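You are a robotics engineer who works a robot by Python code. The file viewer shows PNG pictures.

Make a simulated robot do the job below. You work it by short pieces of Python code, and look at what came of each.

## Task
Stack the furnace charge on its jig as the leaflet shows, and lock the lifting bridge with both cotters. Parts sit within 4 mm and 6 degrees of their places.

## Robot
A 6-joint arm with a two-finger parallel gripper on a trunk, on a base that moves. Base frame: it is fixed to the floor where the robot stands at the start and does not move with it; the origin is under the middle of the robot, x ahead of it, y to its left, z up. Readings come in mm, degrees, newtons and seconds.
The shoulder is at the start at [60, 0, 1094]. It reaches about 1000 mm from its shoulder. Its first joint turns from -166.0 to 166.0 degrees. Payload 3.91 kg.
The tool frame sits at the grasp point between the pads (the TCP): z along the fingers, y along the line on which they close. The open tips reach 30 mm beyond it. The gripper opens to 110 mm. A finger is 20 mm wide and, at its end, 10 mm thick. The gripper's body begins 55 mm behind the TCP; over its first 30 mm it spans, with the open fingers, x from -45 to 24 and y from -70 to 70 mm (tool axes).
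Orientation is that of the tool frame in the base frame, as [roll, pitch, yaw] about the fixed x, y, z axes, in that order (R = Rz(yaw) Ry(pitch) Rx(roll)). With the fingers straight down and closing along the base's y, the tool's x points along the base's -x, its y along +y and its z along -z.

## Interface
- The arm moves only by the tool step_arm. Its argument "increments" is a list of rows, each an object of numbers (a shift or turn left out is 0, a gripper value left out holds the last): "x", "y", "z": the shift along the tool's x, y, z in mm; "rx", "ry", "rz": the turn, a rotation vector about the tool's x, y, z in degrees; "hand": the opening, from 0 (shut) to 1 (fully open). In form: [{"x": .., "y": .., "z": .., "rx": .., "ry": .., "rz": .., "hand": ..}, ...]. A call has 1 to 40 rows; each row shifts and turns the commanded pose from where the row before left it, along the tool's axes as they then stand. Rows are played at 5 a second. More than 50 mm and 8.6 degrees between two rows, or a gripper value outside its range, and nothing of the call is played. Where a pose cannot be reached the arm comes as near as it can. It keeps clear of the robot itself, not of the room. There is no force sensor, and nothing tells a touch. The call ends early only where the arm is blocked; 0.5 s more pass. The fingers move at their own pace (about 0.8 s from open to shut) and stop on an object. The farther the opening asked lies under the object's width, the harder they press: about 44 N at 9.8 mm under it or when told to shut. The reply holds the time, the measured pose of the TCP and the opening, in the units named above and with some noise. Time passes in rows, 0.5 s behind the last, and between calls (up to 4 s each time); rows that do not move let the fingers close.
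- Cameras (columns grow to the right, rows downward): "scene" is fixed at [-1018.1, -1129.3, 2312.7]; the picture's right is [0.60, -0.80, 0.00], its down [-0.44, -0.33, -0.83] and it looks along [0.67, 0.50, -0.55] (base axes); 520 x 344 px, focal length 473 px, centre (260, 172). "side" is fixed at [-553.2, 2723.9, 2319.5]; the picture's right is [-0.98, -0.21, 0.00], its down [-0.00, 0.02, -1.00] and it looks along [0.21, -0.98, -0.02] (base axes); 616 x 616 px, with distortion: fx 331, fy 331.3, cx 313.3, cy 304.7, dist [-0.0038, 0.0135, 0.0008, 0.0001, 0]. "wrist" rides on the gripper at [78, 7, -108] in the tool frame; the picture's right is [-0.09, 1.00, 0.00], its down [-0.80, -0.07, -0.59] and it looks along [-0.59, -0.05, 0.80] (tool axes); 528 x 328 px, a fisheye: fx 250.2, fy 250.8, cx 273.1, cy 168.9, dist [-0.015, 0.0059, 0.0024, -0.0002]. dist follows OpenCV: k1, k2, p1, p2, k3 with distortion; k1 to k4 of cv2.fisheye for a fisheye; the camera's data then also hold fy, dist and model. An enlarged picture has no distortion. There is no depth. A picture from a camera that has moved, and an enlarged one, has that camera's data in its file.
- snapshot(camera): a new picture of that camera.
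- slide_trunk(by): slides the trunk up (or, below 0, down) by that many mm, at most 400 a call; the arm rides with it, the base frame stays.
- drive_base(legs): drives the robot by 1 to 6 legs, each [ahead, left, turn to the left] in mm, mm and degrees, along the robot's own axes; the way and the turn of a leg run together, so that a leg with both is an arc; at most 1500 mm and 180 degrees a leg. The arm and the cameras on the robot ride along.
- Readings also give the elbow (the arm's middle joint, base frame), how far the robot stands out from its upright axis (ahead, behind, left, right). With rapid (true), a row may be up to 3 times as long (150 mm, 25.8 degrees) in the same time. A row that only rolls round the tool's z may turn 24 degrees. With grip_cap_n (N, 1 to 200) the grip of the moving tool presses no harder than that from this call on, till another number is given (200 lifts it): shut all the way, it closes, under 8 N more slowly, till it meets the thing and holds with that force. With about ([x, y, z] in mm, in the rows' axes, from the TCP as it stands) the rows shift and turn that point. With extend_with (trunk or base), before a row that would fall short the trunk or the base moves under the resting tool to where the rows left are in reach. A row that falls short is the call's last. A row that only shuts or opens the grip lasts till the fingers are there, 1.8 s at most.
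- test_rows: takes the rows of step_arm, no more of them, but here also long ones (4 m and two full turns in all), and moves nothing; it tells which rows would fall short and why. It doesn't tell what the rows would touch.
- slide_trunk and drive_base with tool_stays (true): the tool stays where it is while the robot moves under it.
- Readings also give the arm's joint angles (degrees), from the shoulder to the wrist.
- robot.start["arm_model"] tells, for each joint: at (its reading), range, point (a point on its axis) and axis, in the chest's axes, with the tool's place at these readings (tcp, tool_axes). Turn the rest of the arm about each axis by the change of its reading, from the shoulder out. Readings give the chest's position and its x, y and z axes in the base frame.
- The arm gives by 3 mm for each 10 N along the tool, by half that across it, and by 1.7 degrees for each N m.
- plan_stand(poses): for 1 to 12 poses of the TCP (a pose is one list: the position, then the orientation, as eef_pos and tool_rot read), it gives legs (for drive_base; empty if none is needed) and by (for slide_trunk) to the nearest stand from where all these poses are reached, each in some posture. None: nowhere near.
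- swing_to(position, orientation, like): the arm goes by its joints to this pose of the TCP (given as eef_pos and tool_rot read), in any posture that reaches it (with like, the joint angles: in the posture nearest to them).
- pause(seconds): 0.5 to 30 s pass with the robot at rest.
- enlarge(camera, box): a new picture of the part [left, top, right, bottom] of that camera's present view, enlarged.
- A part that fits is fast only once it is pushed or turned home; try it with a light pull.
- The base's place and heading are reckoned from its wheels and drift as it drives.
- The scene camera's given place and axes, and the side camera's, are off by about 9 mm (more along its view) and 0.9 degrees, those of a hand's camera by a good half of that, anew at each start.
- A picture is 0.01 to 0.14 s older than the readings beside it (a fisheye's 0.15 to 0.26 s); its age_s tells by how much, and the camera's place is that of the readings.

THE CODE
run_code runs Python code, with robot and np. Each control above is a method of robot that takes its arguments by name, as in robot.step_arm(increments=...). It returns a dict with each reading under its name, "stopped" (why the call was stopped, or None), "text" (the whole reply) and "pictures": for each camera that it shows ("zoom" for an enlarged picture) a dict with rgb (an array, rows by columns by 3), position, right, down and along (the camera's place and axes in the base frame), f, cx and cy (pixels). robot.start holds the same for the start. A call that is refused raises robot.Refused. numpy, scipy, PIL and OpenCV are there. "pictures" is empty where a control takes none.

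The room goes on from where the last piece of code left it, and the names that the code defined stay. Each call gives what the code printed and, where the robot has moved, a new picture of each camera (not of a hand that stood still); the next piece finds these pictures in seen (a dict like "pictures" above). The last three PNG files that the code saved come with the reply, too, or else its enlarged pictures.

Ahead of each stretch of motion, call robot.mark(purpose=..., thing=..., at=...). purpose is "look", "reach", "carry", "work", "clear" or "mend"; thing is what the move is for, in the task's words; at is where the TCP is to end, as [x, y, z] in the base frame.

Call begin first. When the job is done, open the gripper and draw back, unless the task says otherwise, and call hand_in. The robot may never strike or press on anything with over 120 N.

Request:
begin()

```text
The code runs in /workdir/runs/start0.
clock: 0.0
eef_pos: [159.0, 313.8, 1219.5]
tool_rot: [-180.0, 0.0, 180.0]
grip_width: 109.9
joint angles: [-83.7, 3.0, 0.0, 95.1, 0.0, 81.9, 83.7]
elbow: [58.9, -28.0, 1525.2]
trunk travel left (down, up): [-509.0, 31.0]
robot x, y, heading: [-3.4, 0.0, 0.1]
stands out: [280.0, 280.0, 384.0, 280.0]
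chest position: [-0.3, 0.6, 1092.9]
chest axes: [[1.0, 0.0, 0.0004], [0.0, 1.0, -0.0006], [-0.0004, 0.0006, 1.0]]
at 0 s; pictures: scene, wrist, side
```

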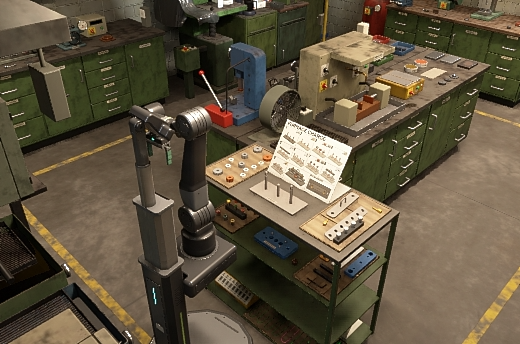

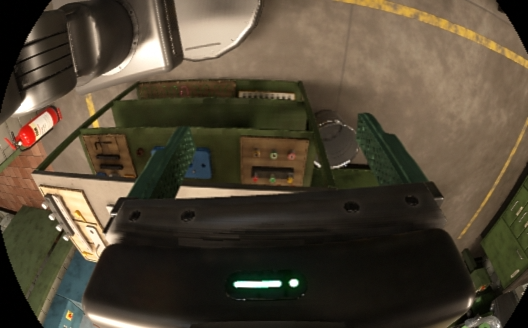

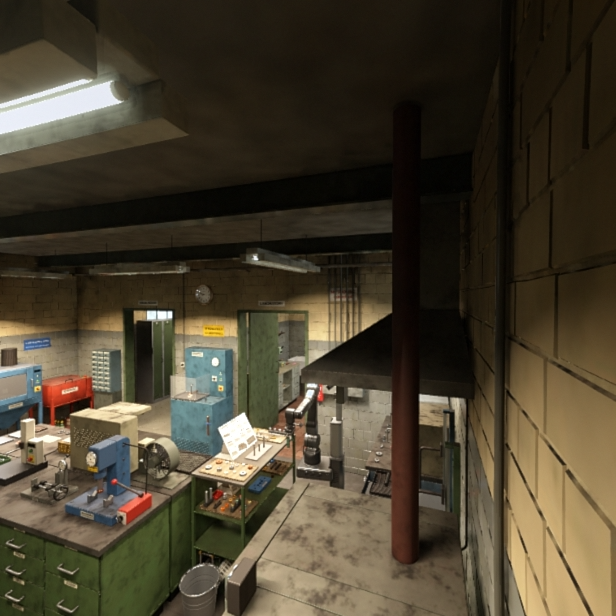

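```python
from PIL import Image
def save(p,name,scale=1):
    im=Image.fromarray(np.asarray(p['rgb']).astype(np.uint8))
    if scale!=1: im=im.resize((int(im.width*scale),int(im.height*scale)),Image.LANCZOS)
    im.save(name)
r=robot.enlarge(camera='scene',box=[265,115,355,205]); z1=r['pictures']['zoom']; save(z1,'z1.png'); print(z1['rgb'].shape,{k:v for k,v in z1.items() if k!='rgb'})
r=robot.enlarge(camera='scene',box=[200,135,290,200]); z2=r['pictures']['zoom']; save(z2,'z2.png')
r=robot.enlarge(camera='scene',box=[295,180,400,260]); z3=r['pictures']['zoom']; save(z3,'z3.png')
print(robot.start['arm_model'])
print({k:v for k,v in robot.start.items() if k not in('pictures','arm_model')})
```

```text
(344, 520, 3) {'position': array([-1018.1, -1129.3,  2312.7]), 'right': array([ 0.5971, -0.8021,  0.    ]), 'down': array([-0.4437, -0.3303, -0.8331]), 'along': array([ 0.6682,  0.4975, -0.5531]), 'f': 1806.3, 'cx': 68.9, 'cy': 217.9, 'age_s': 0.034}
{'at': [-83.68, 3.0, 0.0, 95.09, 0.0, 81.91, 83.67], 'range': [[-164.0, 164.0], [-84.0, 118.0], [0.0, 0.0], [2.0, 152.0], [-164.0, 164.0], [-115.0, 115.0], [-172.0, 172.0]], 'point': [[60.3, -0.6, -179.9], [60.4, -0.7, 0.1], [61.2, 5.9, 128.9], [57.5, -28.2, 432.1], [69.3, 78.2, 366.5], [160.7, 311.9, 332.1], [160.6, 311.9, 262.1]], 'axis': [[-0.0004, 0.0006, -1.0], [-0.9939, 0.1101, 0.0004], [0.0, 0.0, 0.0], [-0.9939, 0.1101, 0.0004], [0.109, 0.9841, -0.1402], [-0.9939, 0.1101, 0.0004], [-0.0003, 0.0006, -1.0]], 'slides': [False, False, False, False, False, False, False], 'tcp': [160.6, 312.0, 127.1], 'tool_axes': [[-1.0, -0.0001, 0.0003], [-0.0001, 1.0, 0.0006], [-0.0003, 0.0006, -1.0]]}
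{'stopped': None, 'text': 'clock: 0.0\neef_pos: [159.0, 313.8, 1219.5]\ntool_rot: [-180.0, 0.0, 180.0]\ngrip_width: 109.9\njoint angles: [-83.7, 3.0, 0.0, 95.1, 0.0, 81.9, 83.7]\nelbow: [58.9, -28.0, 1525.2]\ntrunk travel left (down, up): [-509.0, 31.0]\nrobot x, y, heading: [-3.4, 0.0, 0.1]\nstands out: [280.0, 280.0, 384.0, 280.0]\nchest position: [-0.3, 0.6, 1092.9]\nchest axes: [[1.0, 0.0, 0.0004], [0.0, 1.0, -0.0006], [-0.0004, 0.0006, 1.0]]', 'clock': 0.0, 'eef_pos': [159.0, 313.8, 1219.5], 'tool_rot': [-180.0, 0.0, 180.0], 'grip_width': 109.9, 'joint angles': [-83.7, 3.0, 0.0, 95.1, 0.0, 81.9, 83.7], 'elbow': [58.9, -28.0, 1525.2], 'trunk travel left (down, up)': [-509.0, 31.0], 'robot x, y, heading': [-3.4, 0.0, 0.1], 'stands out': [280.0, 280.0, 384.0, 280.0], 'chest position': [-0.3, 0.6, 1092.9], 'chest axes': [[1.0, 0.0, 0.0004], [0.0, 1.0, -0.0006], [-0.0004, 0.0006, 1.0]]}
at 0 s; pictures: z1.png, z2.png, z3.png
```

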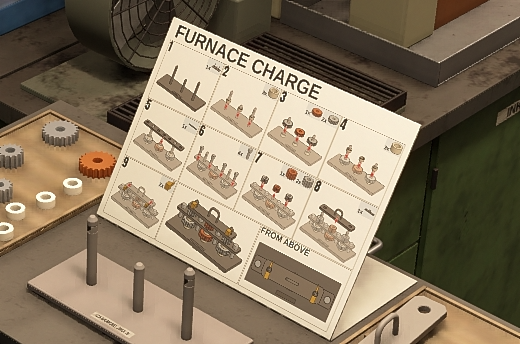

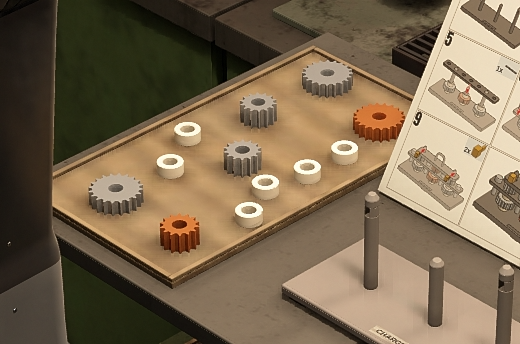

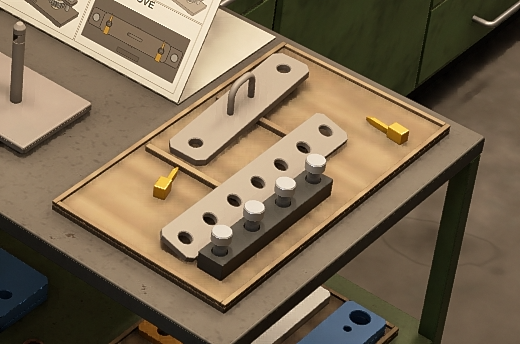

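```python
import cv2
r=robot.enlarge(camera='scene',box=[272,118,359,175]); za=r['pictures']['zoom']; save(za,'z1.png',3)
r=robot.enlarge(camera='scene',box=[264,150,351,207]); zb=r['pictures']['zoom']; save(zb,'z2.png',3)
print(za['f'],za['cx'],za['cy'],zb['f'],zb['cx'],zb['cy'])
```

```text
2824.5 -71.7 324.4 2824.5 -23.9 133.1
at 0 s; pictures: z1.png, z2.png
```

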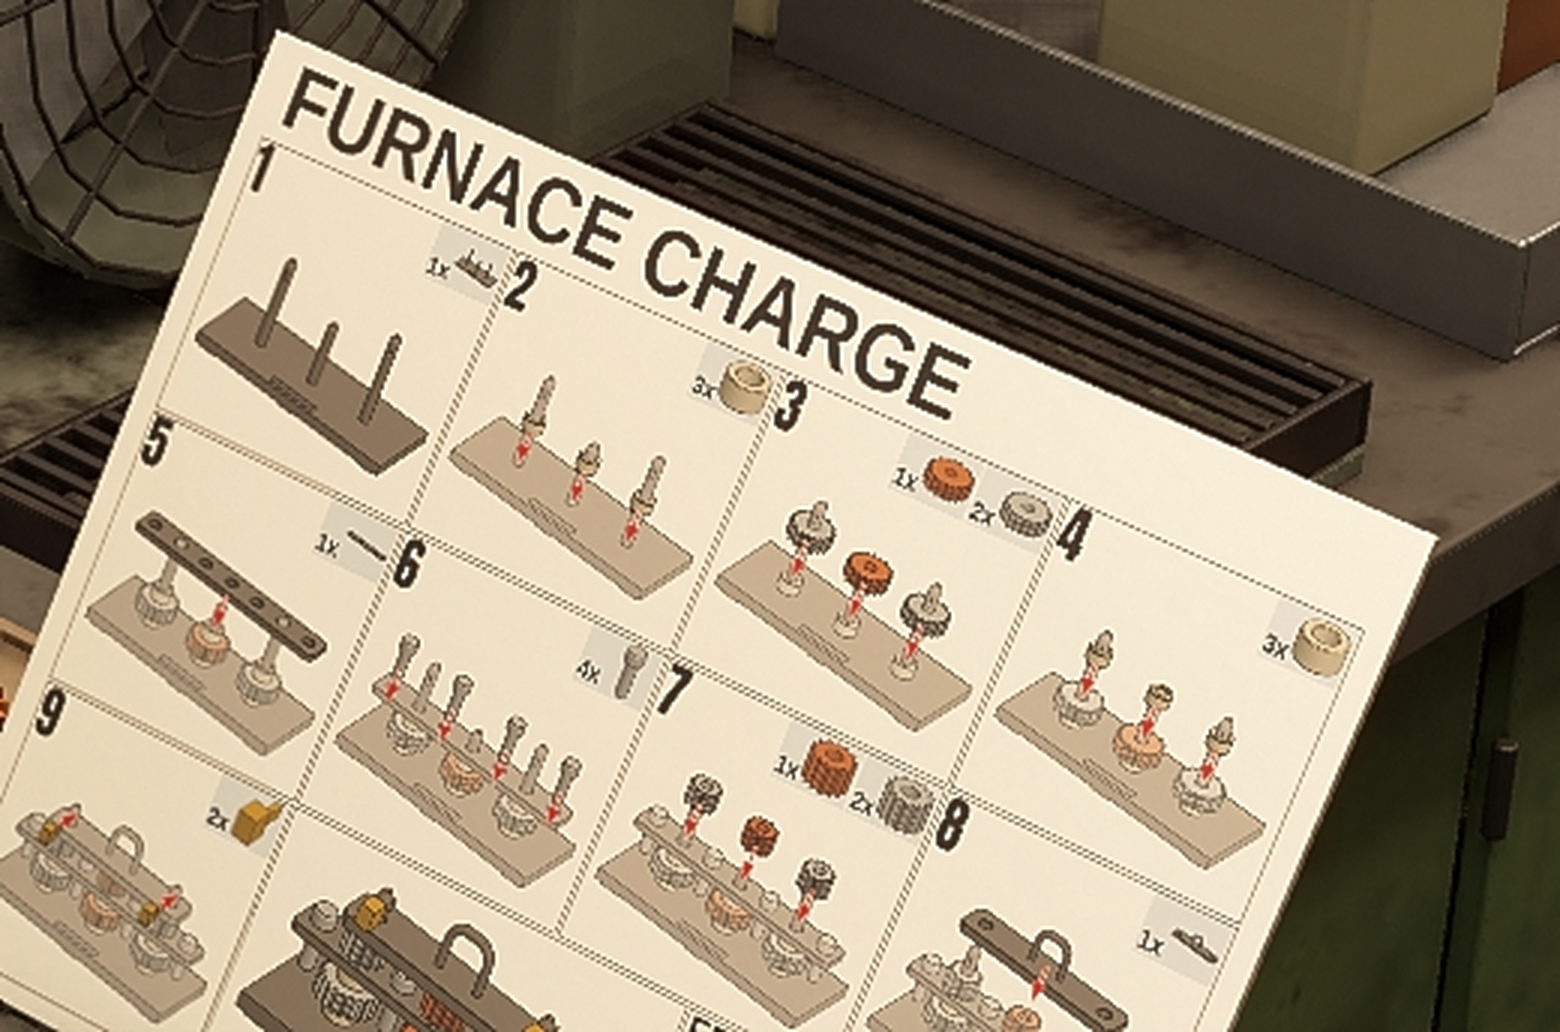

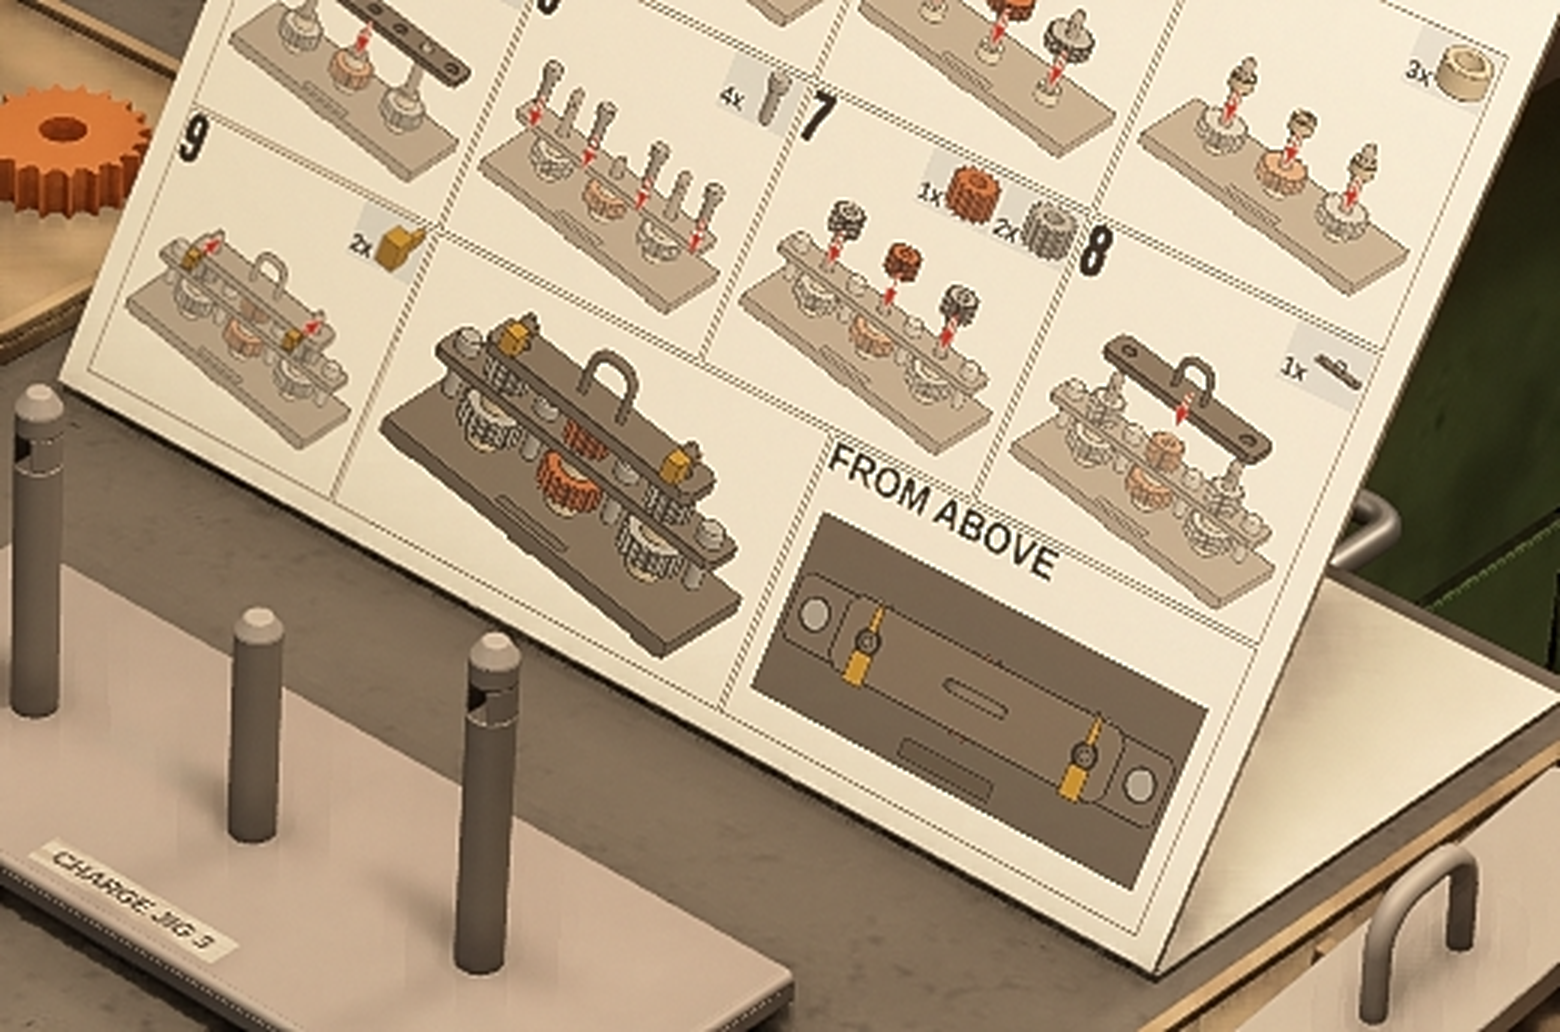

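```python
Z={}
def zoom(cam,box,name,scale=3):
    r=robot.enlarge(camera=cam,box=box); z=r['pictures']['zoom']; Z[name]=z; save(z,name+'.png',scale); return z
zoom('scene',[203,140,290,197],'left')
zoom('scene',[240,165,327,222],'jig')
zoom('scene',[303,188,393,252],'right')
for k in Z: print(k,Z[k]['rgb'].shape,Z[k]['f'],Z[k]['cx'],Z[k]['cy'])
```

```text
left (344, 520, 3) 2824.5 340.7 192.9
jig (344, 520, 3) 2824.5 119.5 43.5
right (344, 520, 3) 2540.0 -213.0 -86.0
at 0 s; pictures: left.png, jig.png, right.png
```

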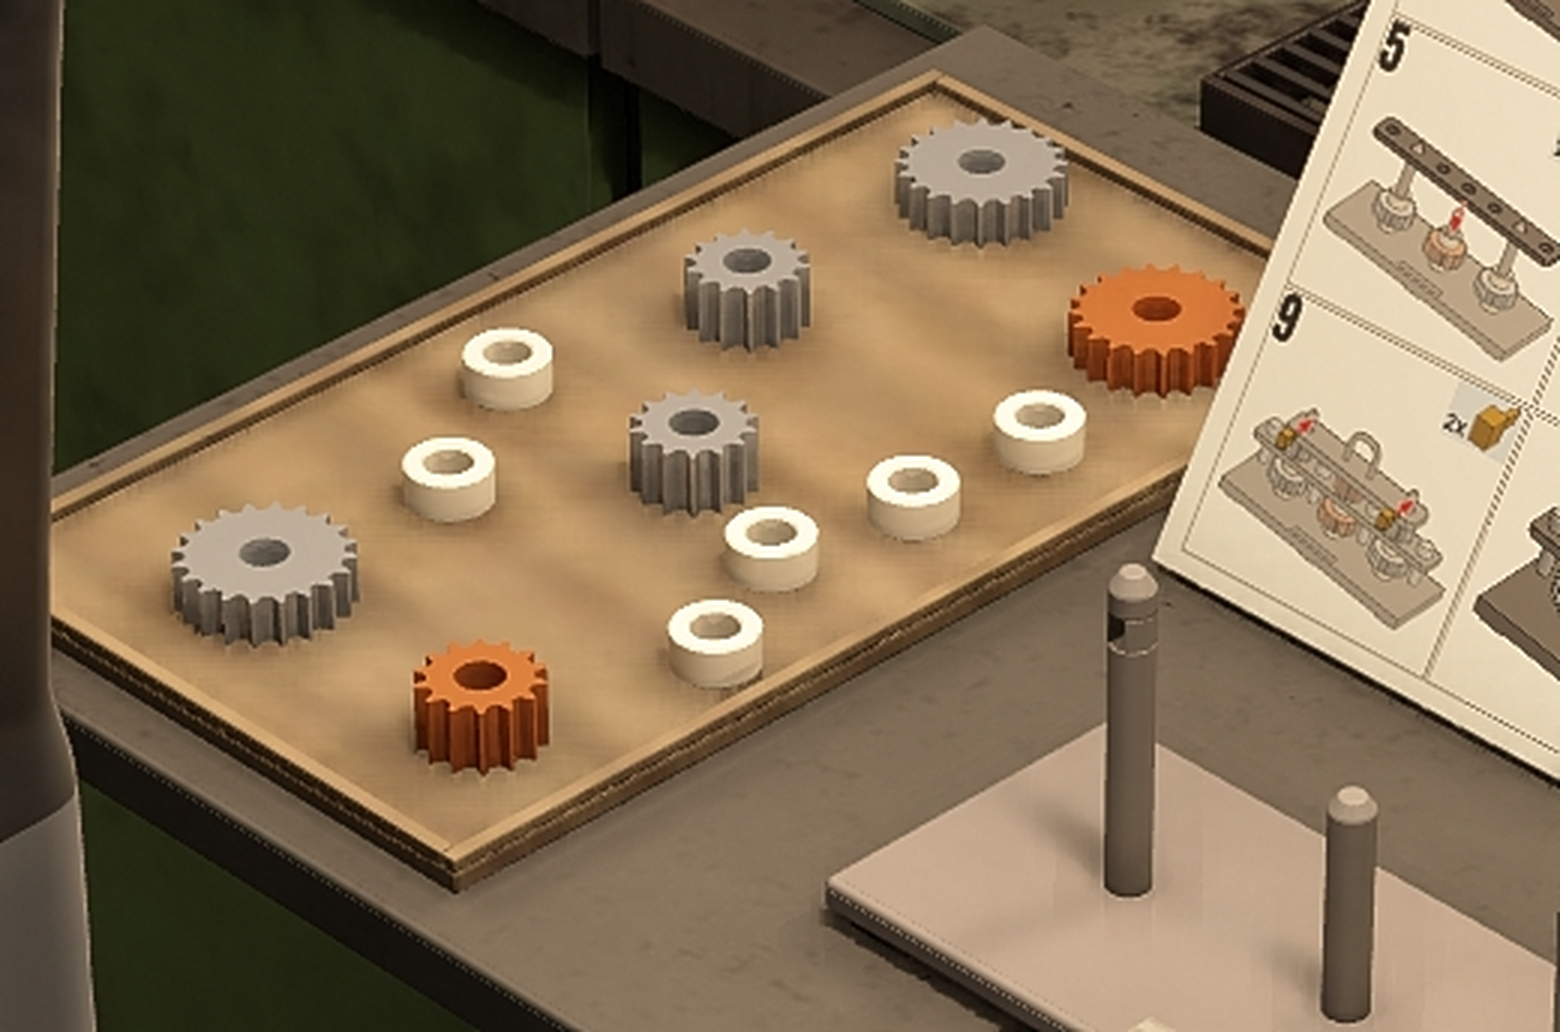

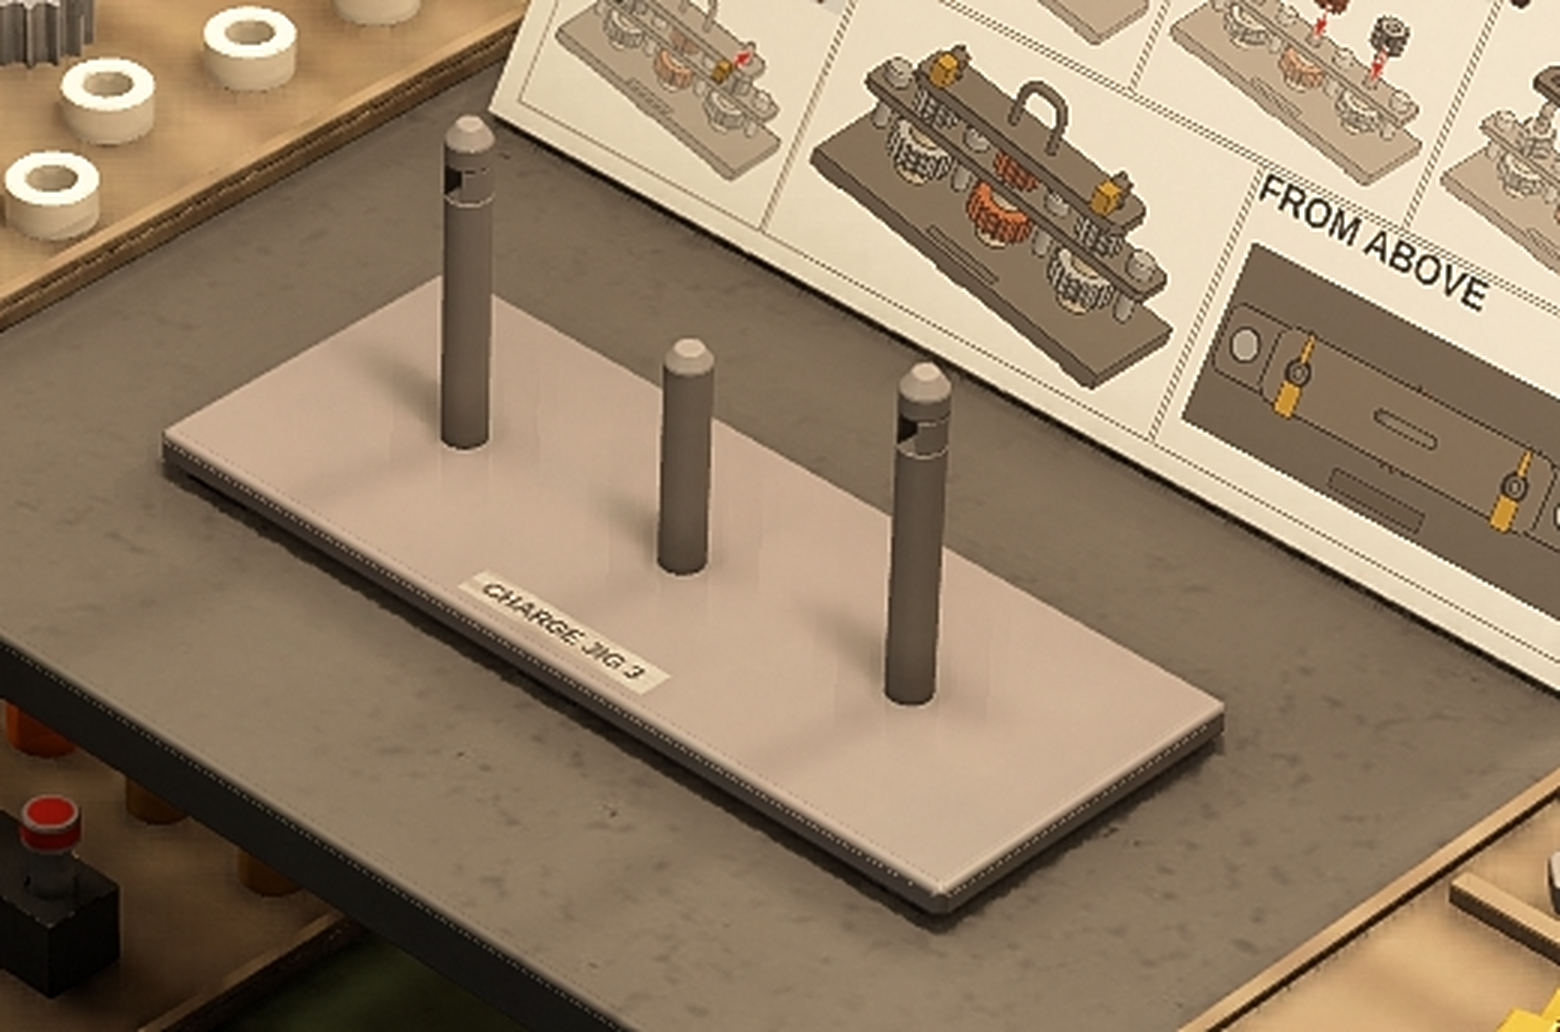

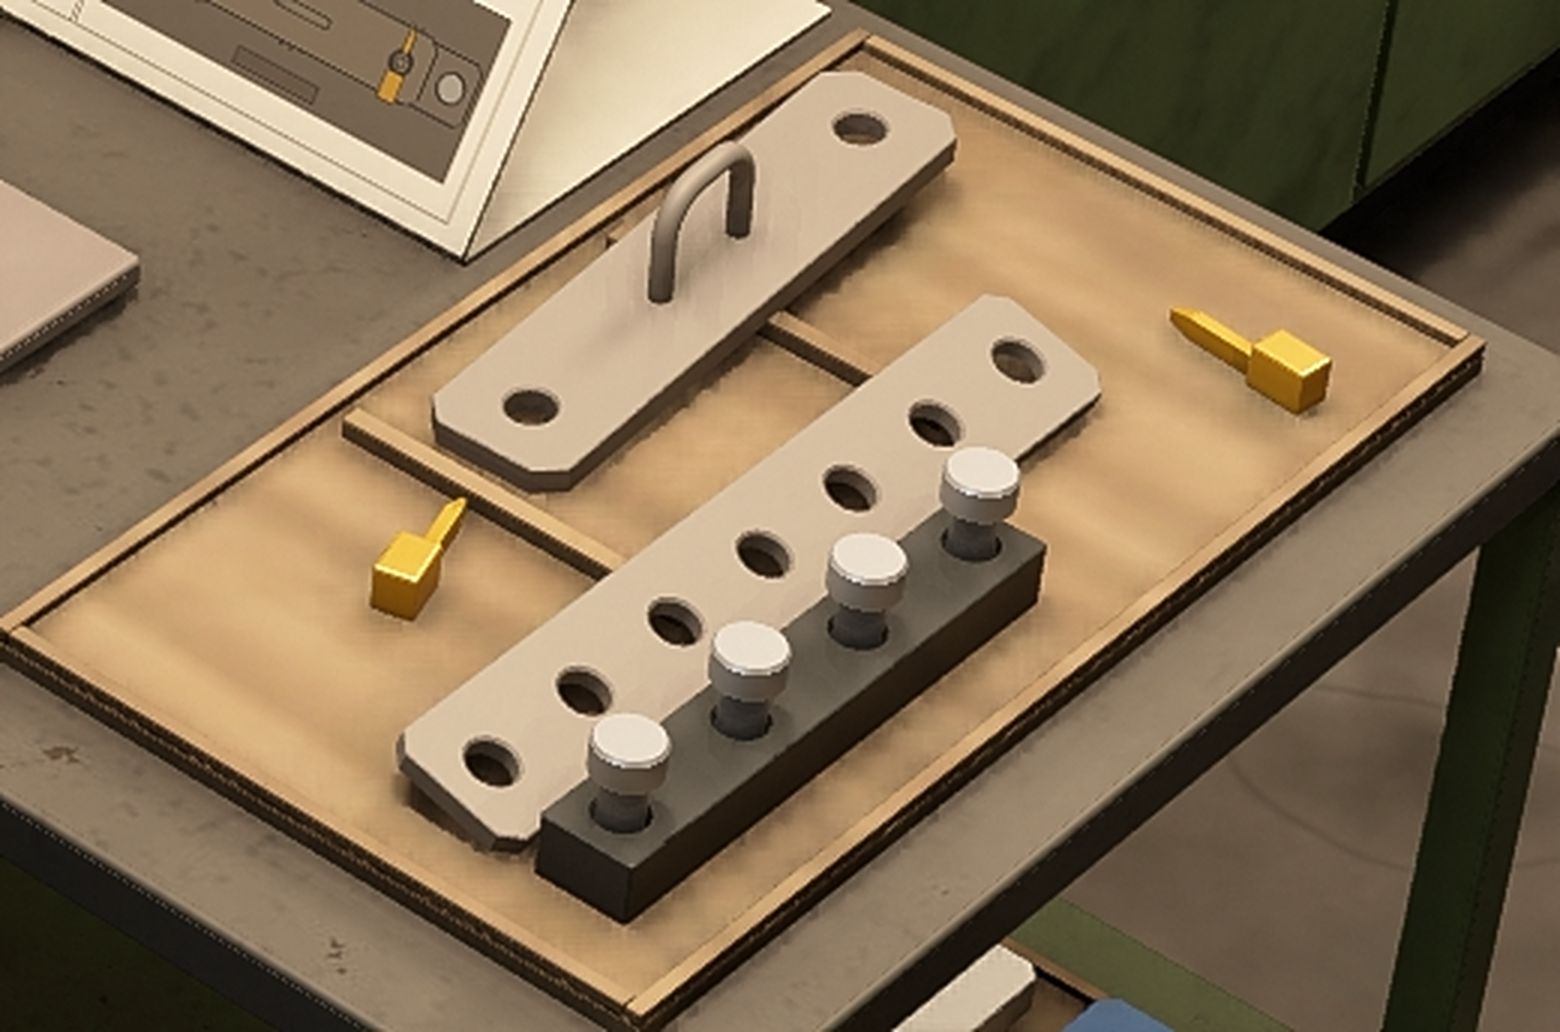

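```python
zoom('side',[190,400,292,502],'side1',2)
zoom('side',[205,410,290,495],'side2',2)
for k in Z: print(k,Z[k]['rgb'].shape,{a:b for a,b in Z[k].items() if a!='rgb'})
print({a:b for a,b in robot.start['pictures']['wrist'].items() if a!='rgb'})
```

```text
left (344, 520, 3) {'position': array([-1018.1, -1129.3,  2312.7]), 'right': array([ 0.5971, -0.8021,  0.    ]), 'down': array([-0.4437, -0.3303, -0.8331]), 'along': array([ 0.6682,  0.4975, -0.5531]), 'f': 2824.5, 'cx': 340.7, 'cy': 192.9, 'age_s': 0.034}
jig (344, 520, 3) {'position': array([-1018.1, -1129.3,  2312.7]), 'right': array([ 0.5971, -0.8021,  0.    ]), 'down': array([-0.4437, -0.3303, -0.8331]), 'along': array([ 0.6682,  0.4975, -0.5531]), 'f': 2824.5, 'cx': 119.5, 'cy': 43.5, 'age_s': 0.034}
right (344, 520, 3) {'position': array([-1018.1, -1129.3,  2312.7]), 'right': array([ 0.5971, -0.8021,  0.    ]), 'down': array([-0.4437, -0.3303, -0.8331]), 'along': array([ 0.6682,  0.4975, -0.5531]), 'f': 2540.0, 'cx': -213.0, 'cy': -86.0, 'age_s': 0.034}
side1 (616, 616, 3) {'position': array([-553.2, 2723.9, 2319.5]), 'right': array([-0.9781, -0.2081,  0.    ]), 'down': array([-0.0042,  0.0198, -0.9998]), 'along': array([ 0.208 , -0.9779, -0.0202]), 'f': 1998.1, 'cx': 744.2, 'cy': -573.0, 'age_s': 0.096}
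side2 (616, 616, 3) {'position': array([-553.2, 2723.9, 2319.5]), 'right': array([-0.9781, -0.2081,  0.    ]), 'down': array([-0.0042,  0.0198, -0.9998]), 'along': array([ 0.208 , -0.9779, -0.0202]), 'f': 2398.5, 'cx': 784.6, 'cy': -760.7, 'age_s': 0.096}
{'position': array([  80.6,  320. , 1328. ]), 'right': array([ 8.92e-02,  9.96e-01, -3.00e-04]), 'down': array([ 0.8008, -0.0716,  0.5947]), 'along': array([ 0.5923, -0.0533, -0.8039]), 'f': 250.2, 'cx': 273.1, 'cy': 168.9, 'fy': 250.8, 'dist': array([-0.015 ,  0.0059,  0.0024, -0.0002]), 'model': 'fisheye', 'age_s': 0.184}
at 0 s; pictures: side1.png, side2.png
```

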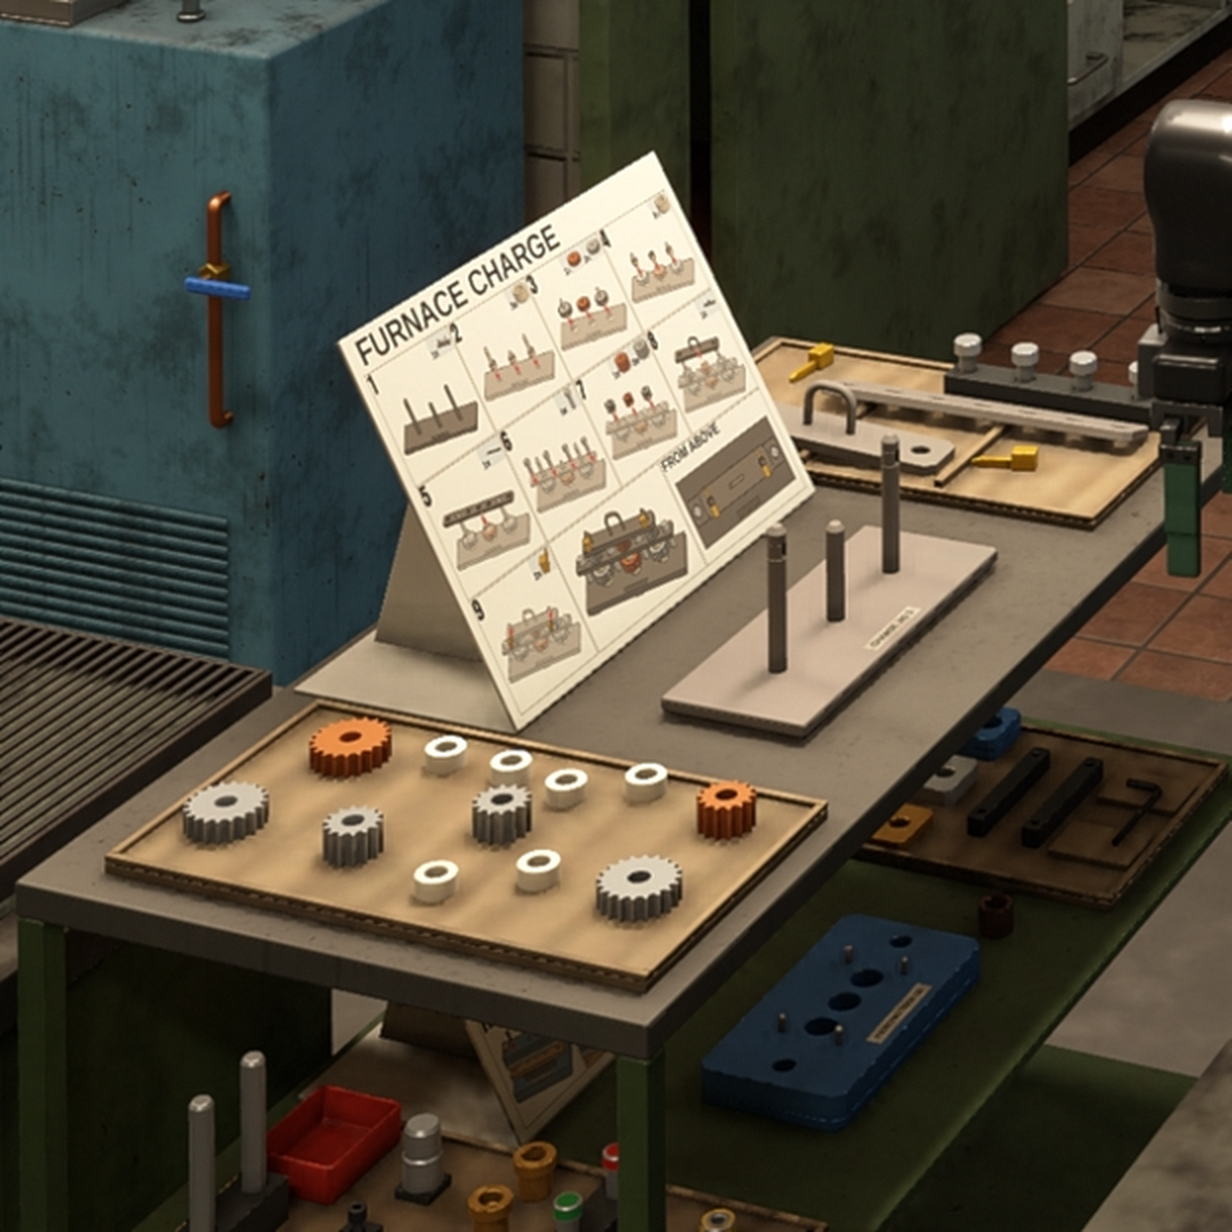

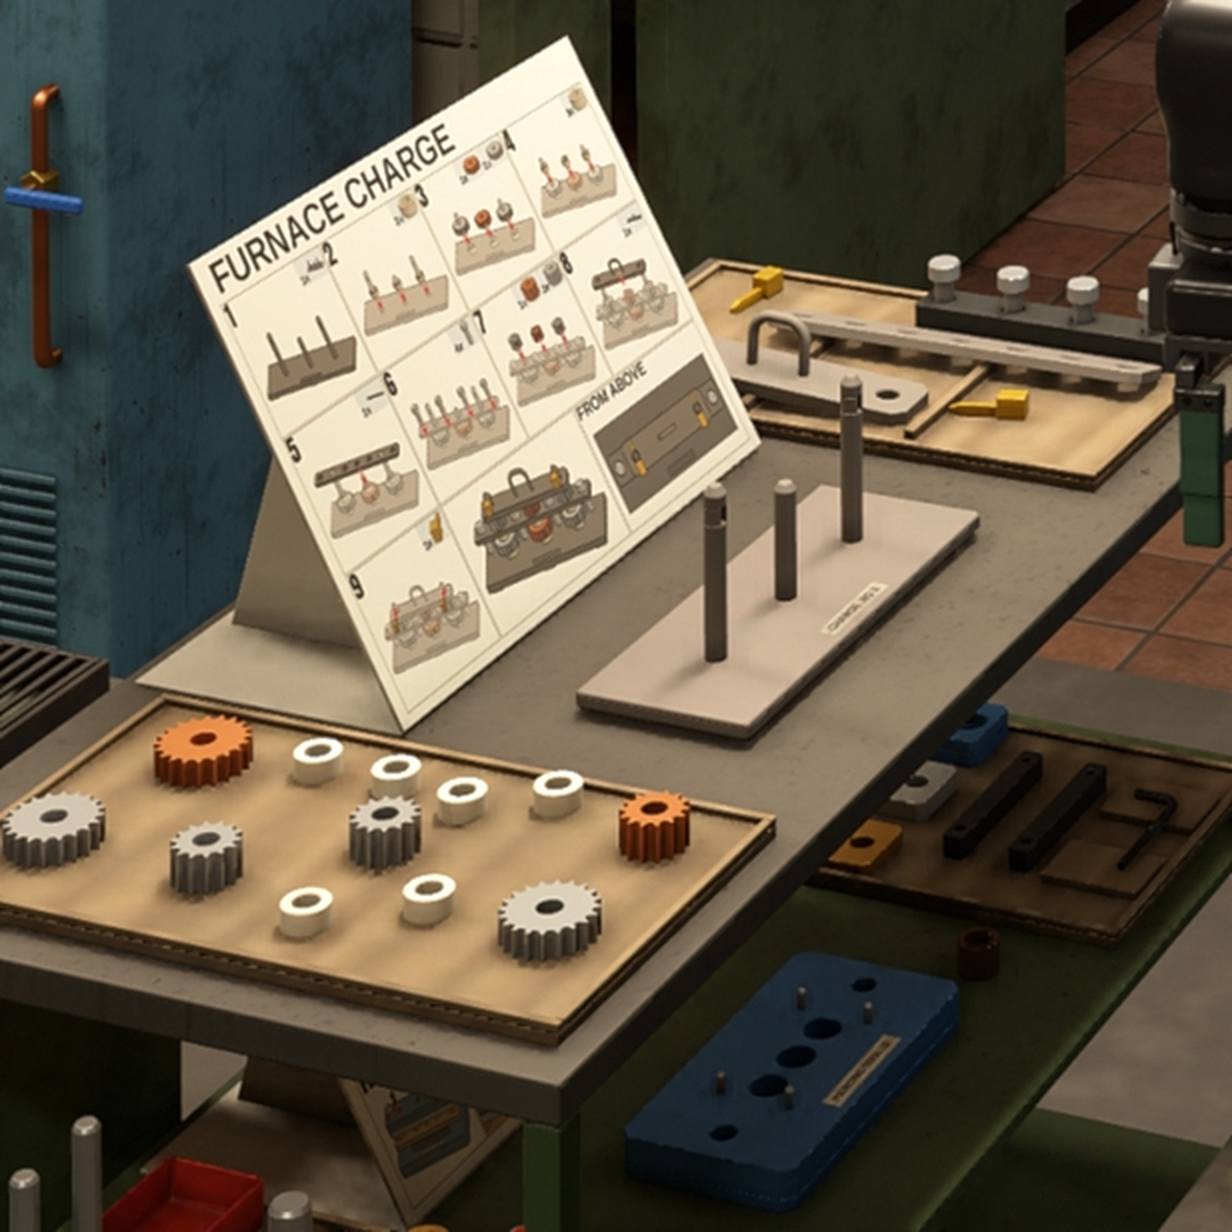

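```python
from scipy.spatial.transform import Rotation as Rot
from scipy.optimize import least_squares
np.set_printoptions(precision=2,suppress=True,linewidth=160)
def camR(p): return np.array([p['right'],p['down'],p['along']],float)
def ray(p,u,v):
    d=np.array([(u-p['cx'])/p['f'],(v-p['cy'])/p.get('fy',p['f']),1.0]); d=camR(p).T@d
    return np.array(p['position'],float),d/np.linalg.norm(d)
def tri(rays):
    A=np.zeros((3,3));b=np.zeros(3)
    for o,d in rays:
        M=np.eye(3)-np.outer(d,d);A+=M;b+=M@o
    X=np.linalg.solve(A,b)
    return X,[np.linalg.norm(np.cross(X-o,d)) for o,d in rays]
def uv(u,v,s): return ((u+.5)/s-.5,(v+.5)/s-.5)
pairs={'Gg1':('left',265,552,639,877),'Po':('left',481,675,727,795),'S1':('left',448,462,538,861),'S2':('left',507,352,436,871),
'S3':('left',715,625,646,774),'S4':('left',771,531,566,779),'S5':('left',913,480,511,760),'S6':('left',1039,415,446,746),
'Pg1':('left',693,422,502,799),'Pg2':('left',747,260,353,820),'Gg2':('left',981,161,226,801),'Go':('left',1156,308,350,737),
'tL':('jig',469,122,776,526),'tM':('jig',689,346,836,523),'tR':('jig',925,370,890,437),
'cFL':('jig',164,434,805,727),'cFR':('jig',942,893,996,548),'cBL':('jig',440,275,664,702),
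'pin1':('right',981,472,967,339),'pin2':('right',867,558,1025,347),'pin3':('right',750,645,1083,356),
'brH1':('right',531,407,920,450),'cot1':('right',407,556,1025,450),'cot2':('right',1291,353,822,347),
'lfTL':('za',277,31,339,343),'lfTR':('za',1437,540,654,152),'lfBL':('zb',62,378,519,728),'lfBR':('zb',1155,975,815,488)}
Z['za']=za;Z['zb']=zb
P0={}
for k,(n,a,b,c,d) in pairs.items():
    X,e=tri([ray(Z[n],*uv(a,b,3)),ray(Z['side1'],*uv(c,d,2))]);P0[k]=X;print(k,X,np.round(e,1))
zoom('scene',[115,105,202,175],'grip_scene')
zoom('side',[245,380,347,482],'grip_side',2)
```

```text
Gg1 [530.   300.42 935.64] [4.2 4.2]
Po [510.35 200.92 942.57] [4. 4.]
S1 [604.82 292.13 932.89] [5.2 5.2]
S2 [664.61 318.29 932.73] [5.6 5.6]
S3 [581.92 171.44 934.12] [4.9 4.9]
S4 [632.4  189.9  933.89] [5.5 5.5]
S5 [680.95 173.55 933.59] [5.9 5.9]
S6 [733.75 165.36 933.47] [6.4 6.4]
Pg1 [656.4  238.46 941.66] [5.5 5.5]
Pg2 [741.71 284.68 940.91] [6.1 6.1]
Gg2 [843.39 269.6  934.54] [7. 7.]
Go [803.39 171.74 935.31] [6.9 6.9]
tL [ 554.97    1.47 1035.45] [5.3 5.3]
tM [ 541.31  -82.15 1003.01] [5.1 5.1]
tR [ 529.58 -164.39 1035.78] [4.6 4.6]
cFL [505.76  71.35 927.22] [4. 4.]
cFR [ 462.39 -219.4   931.22] [5.4 5.4]
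cBL [618.62  57.32 926.09] [5. 5.]
pin1 [ 585.01 -502.4   974.45] [7.4 7.4]
pin2 [ 530.64 -494.91  975.39] [6.9 6.9]
pin3 [ 476.99 -487.09  975.91] [6.1 6.1]
brH1 [ 578.32 -366.71  936.17] [6.5 6.5]
cot1 [ 491.18 -375.11  941.31] [5.5 5.5]
cot2 [ 728.82 -534.46  942.17] [8.5 8.5]
lfTL [ 857.29   83.47 1174.26] [8. 8.]
lfTR [ 793.81 -328.27 1177.72] [9. 9.]
lfBL [708.65 103.25 919.05] [6.2 6.2]
lfBR [ 645.94 -307.67  922.52] [7.7 7.7]
at 0 s; pictures: grip_scene.png, grip_side.png
```

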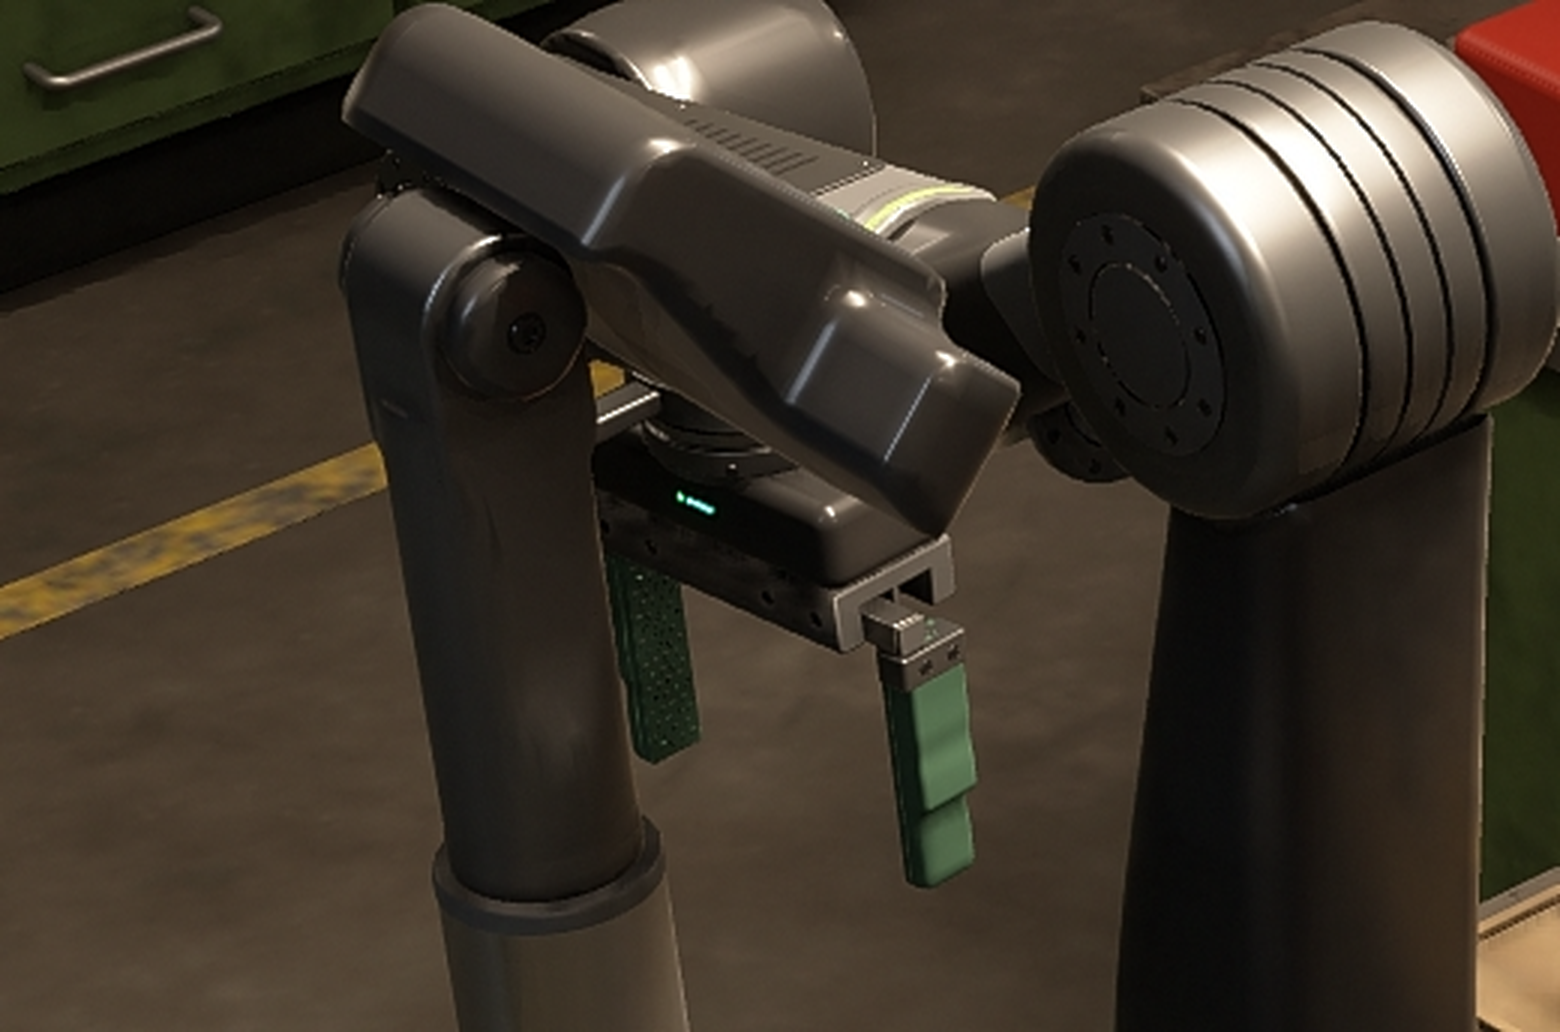

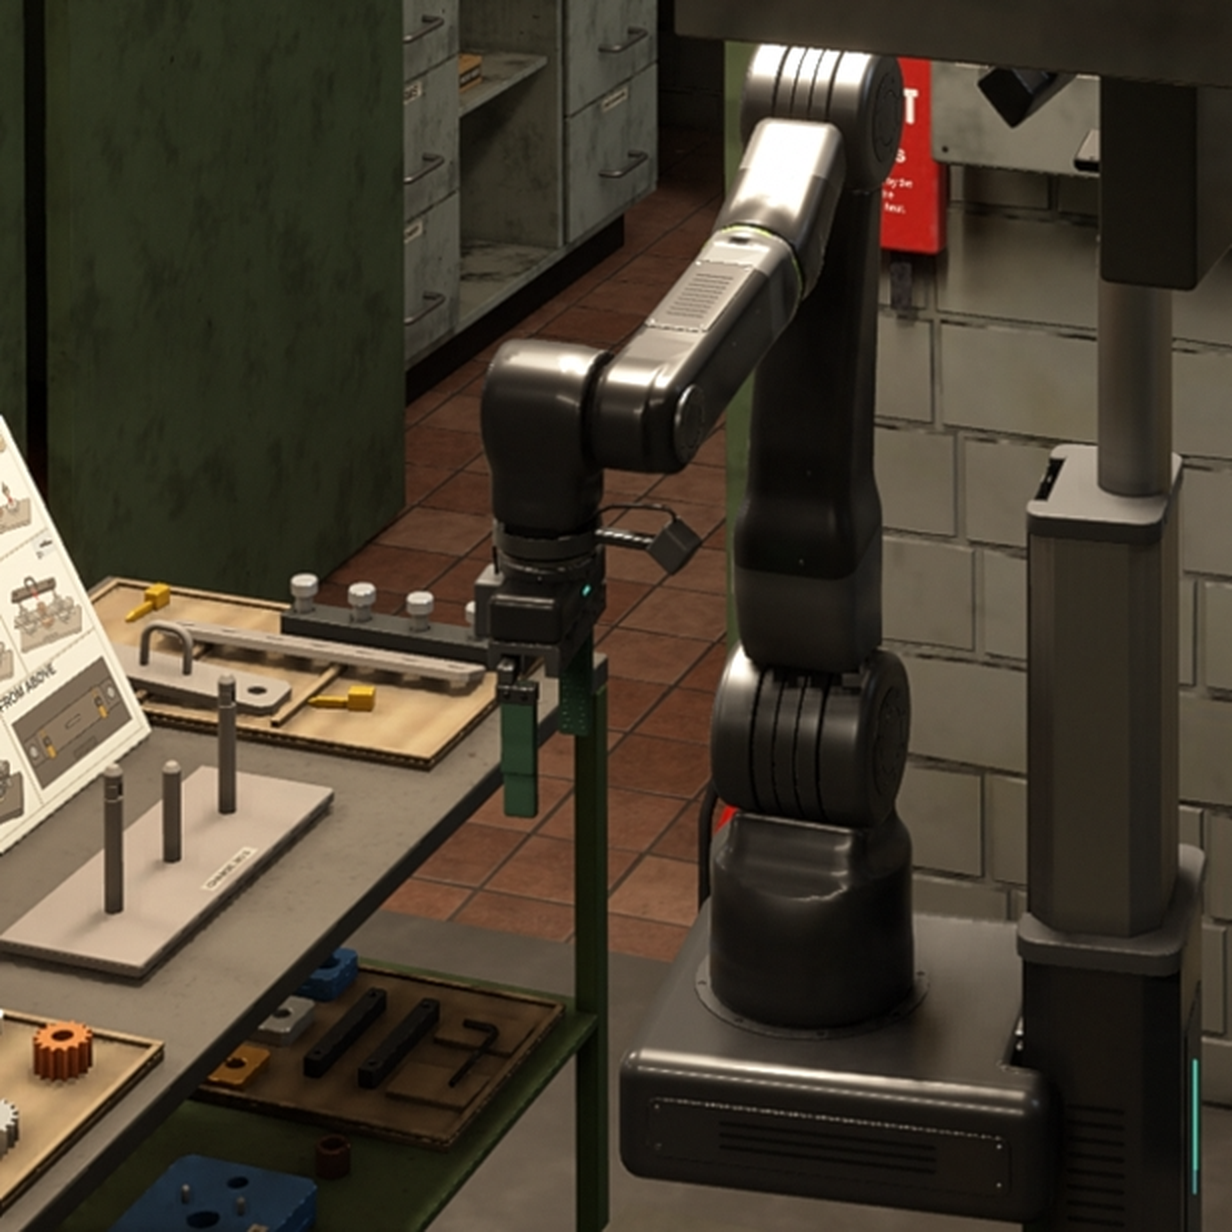

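```python
def orth(M):
    U,_,Vt=np.linalg.svd(M); return U@Vt
CAM0={'scene':(np.array(Z['left']['position'],float),orth(camR(Z['left']))),'side':(np.array(Z['side1']['position'],float),orth(camR(Z['side1'])))}
def whichcam(p): return 'scene' if p['position'][1]<-1000 else ('side' if p['position'][1]>2000 else 'wrist')
def nrm(p,u,v,s=1):
    u,v=uv(u,v,s); return np.array([(u-p['cx'])/p['f'],(v-p['cy'])/p['f']])
def campose(name,d):
    o,R=CAM0[name]; return o+d[:3], Rot.from_rotvec(np.radians(d[3:6])).as_matrix()@R
def pn(pose,X):
    c=(np.asarray(X)-pose[0])@pose[1].T; return c[...,:2]/c[...,2:3]
OBS=[] # (cam, point name, normalized xy, sigma normalized)
for k,(n,a,b,c,d) in pairs.items():
    sg=2.0 if k in('cot1','cot2','cFL','cFR','cBL','lfBL','lfBR') else 0.6
    OBS.append(('scene',k,nrm(Z[n],a,b,3),sg/2824)); OBS.append(('side',k,nrm(Z['side1'],c,d,2),sg/2000))
KN=[('scene',[159.5,248.3,1189.7],nrm(Z['grip_scene'],948,876,3),1.5/2824),('scene',[159.5,368.3,1189.7],nrm(Z['grip_scene'],678,753,3),1.5/2824),
    ('side',[159.5,378.3,1189.7],nrm(Z['grip_side'],520.5,816.5,2),1/2000),('side',[159.5,258.3,1189.7],nrm(Z['grip_side'],575,735,2),1/2000)]
names=list(P0)
def res(x):
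    C={'scene':campose('scene',x[:6]),'side':campose('side',x[6:12])}; P=dict(zip(names,x[12:].reshape(-1,3)))
    r=[x[:3]/9,x[3:6]/.7,x[6:9]/9,x[9:12]/.7]
    for c,k,m,s in OBS: r.append((pn(C[c],P[k])-m)/s)
    for c,X,m,s in KN: r.append((pn(C[c],X)-m)/s)
    for g in (['S1','S2','S3','S4','S5','S6'],['Gg1','Gg2','Go'],['Po','Pg1','Pg2'],['tL','tR'],['pin1','pin2','pin3'],['lfTL','lfTR'],['cFL','cFR','cBL']):
        z=np.array([P[k][2] for k in g]); r.append((z-z.mean())/.2)
    return np.concatenate(r)
x0=np.r_[np.zeros(12),np.array([P0[k] for k in names]).ravel()]
s=least_squares(res,x0); print(s.cost,s.x[:6],s.x[6:12])
P1=dict(zip(names,s.x[12:].reshape(-1,3))); CAM={'scene':campose('scene',s.x[:6]),'side':campose('side',s.x[6:12])}
for k in names: print(k,P1[k])
def onz(p,u,v,s,z):
    o,R=CAM[whichcam(p)]; d=R.T@np.r_[nrm(p,u,v,s),1]; return o+d*(z-o[2])/d[2]
def projp(p,X,s=1):
    m=pn(CAM[whichcam(p)],X); return (m*p['f']+[p['cx'],p['cy']]+.5)*s-.5
for n,(u,v) in {'tL':(465,436),'tM':(682,560),'tR':(910,690)}.items():
    X=P1[n].copy(); zs=np.arange(900,960,.1); e=[np.linalg.norm(projp(Z['jig'],[X[0],X[1],z],3)-[u,v]) for z in zs]; print(n,'foot z',zs[np.argmin(e)],min(e),'height',X[2]-zs[np.argmin(e)])
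print(np.linalg.norm(P1['tL']-P1['tR']), np.degrees(np.arctan2(*(P1['tL']-P1['tR'])[:2])))
```

```text
6.4652583330709446 [-0.69 -0.67 -2.3  -0.4   0.07  0.55] [1.47 1.8  1.57 0.34 0.45 0.01]
Gg1 [548.84 324.01 927.73]
Po [530.44 224.05 933.87]
S1 [623.91 315.98 925.38]
S2 [683.71 342.55 925.42]
S3 [602.69 194.7  925.42]
S4 [653.12 213.48 925.43]
S5 [702.01 197.23 925.41]
S6 [755.16 189.23 925.42]
Pg1 [676.51 262.39 933.87]
Pg2 [761.55 309.19 933.86]
Gg2 [863.9  294.43 927.74]
Go [825.01 195.93 927.73]
tL [ 577.52   24.24 1025.67]
tM [564.97 -60.3  992.71]
tR [ 554.28 -143.19 1025.6 ]
cFL [527.63  93.65 917.62]
cFR [ 488.03 -199.12  917.63]
cBL [640.81  79.89 917.62]
pin1 [ 613.96 -484.75  961.04]
pin2 [ 559.62 -477.26  961.09]
pin3 [ 505.97 -469.51  961.12]
brH1 [ 606.09 -347.61  923.22]
cot1 [ 518.69 -356.48  927.93]
cot2 [ 759.67 -516.53  928.73]
lfTL [ 879.06  108.31 1167.89]
lfTR [ 821.23 -306.94 1167.91]
lfBL [730.88 126.6  910.41]
lfBR [ 672.97 -287.74  910.06]
tL foot z 919.2000000000044 1.303610914660896 height 106.4686552264609
tM foot z 920.5000000000047 0.6492593346638622 height 72.20707792011308
tR foot z 919.8000000000045 2.8481173934632094 height 105.79558732891451
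169.03487609264437 7.904671133749822
at 0 s; pictures: none, as the robot has not moved
```

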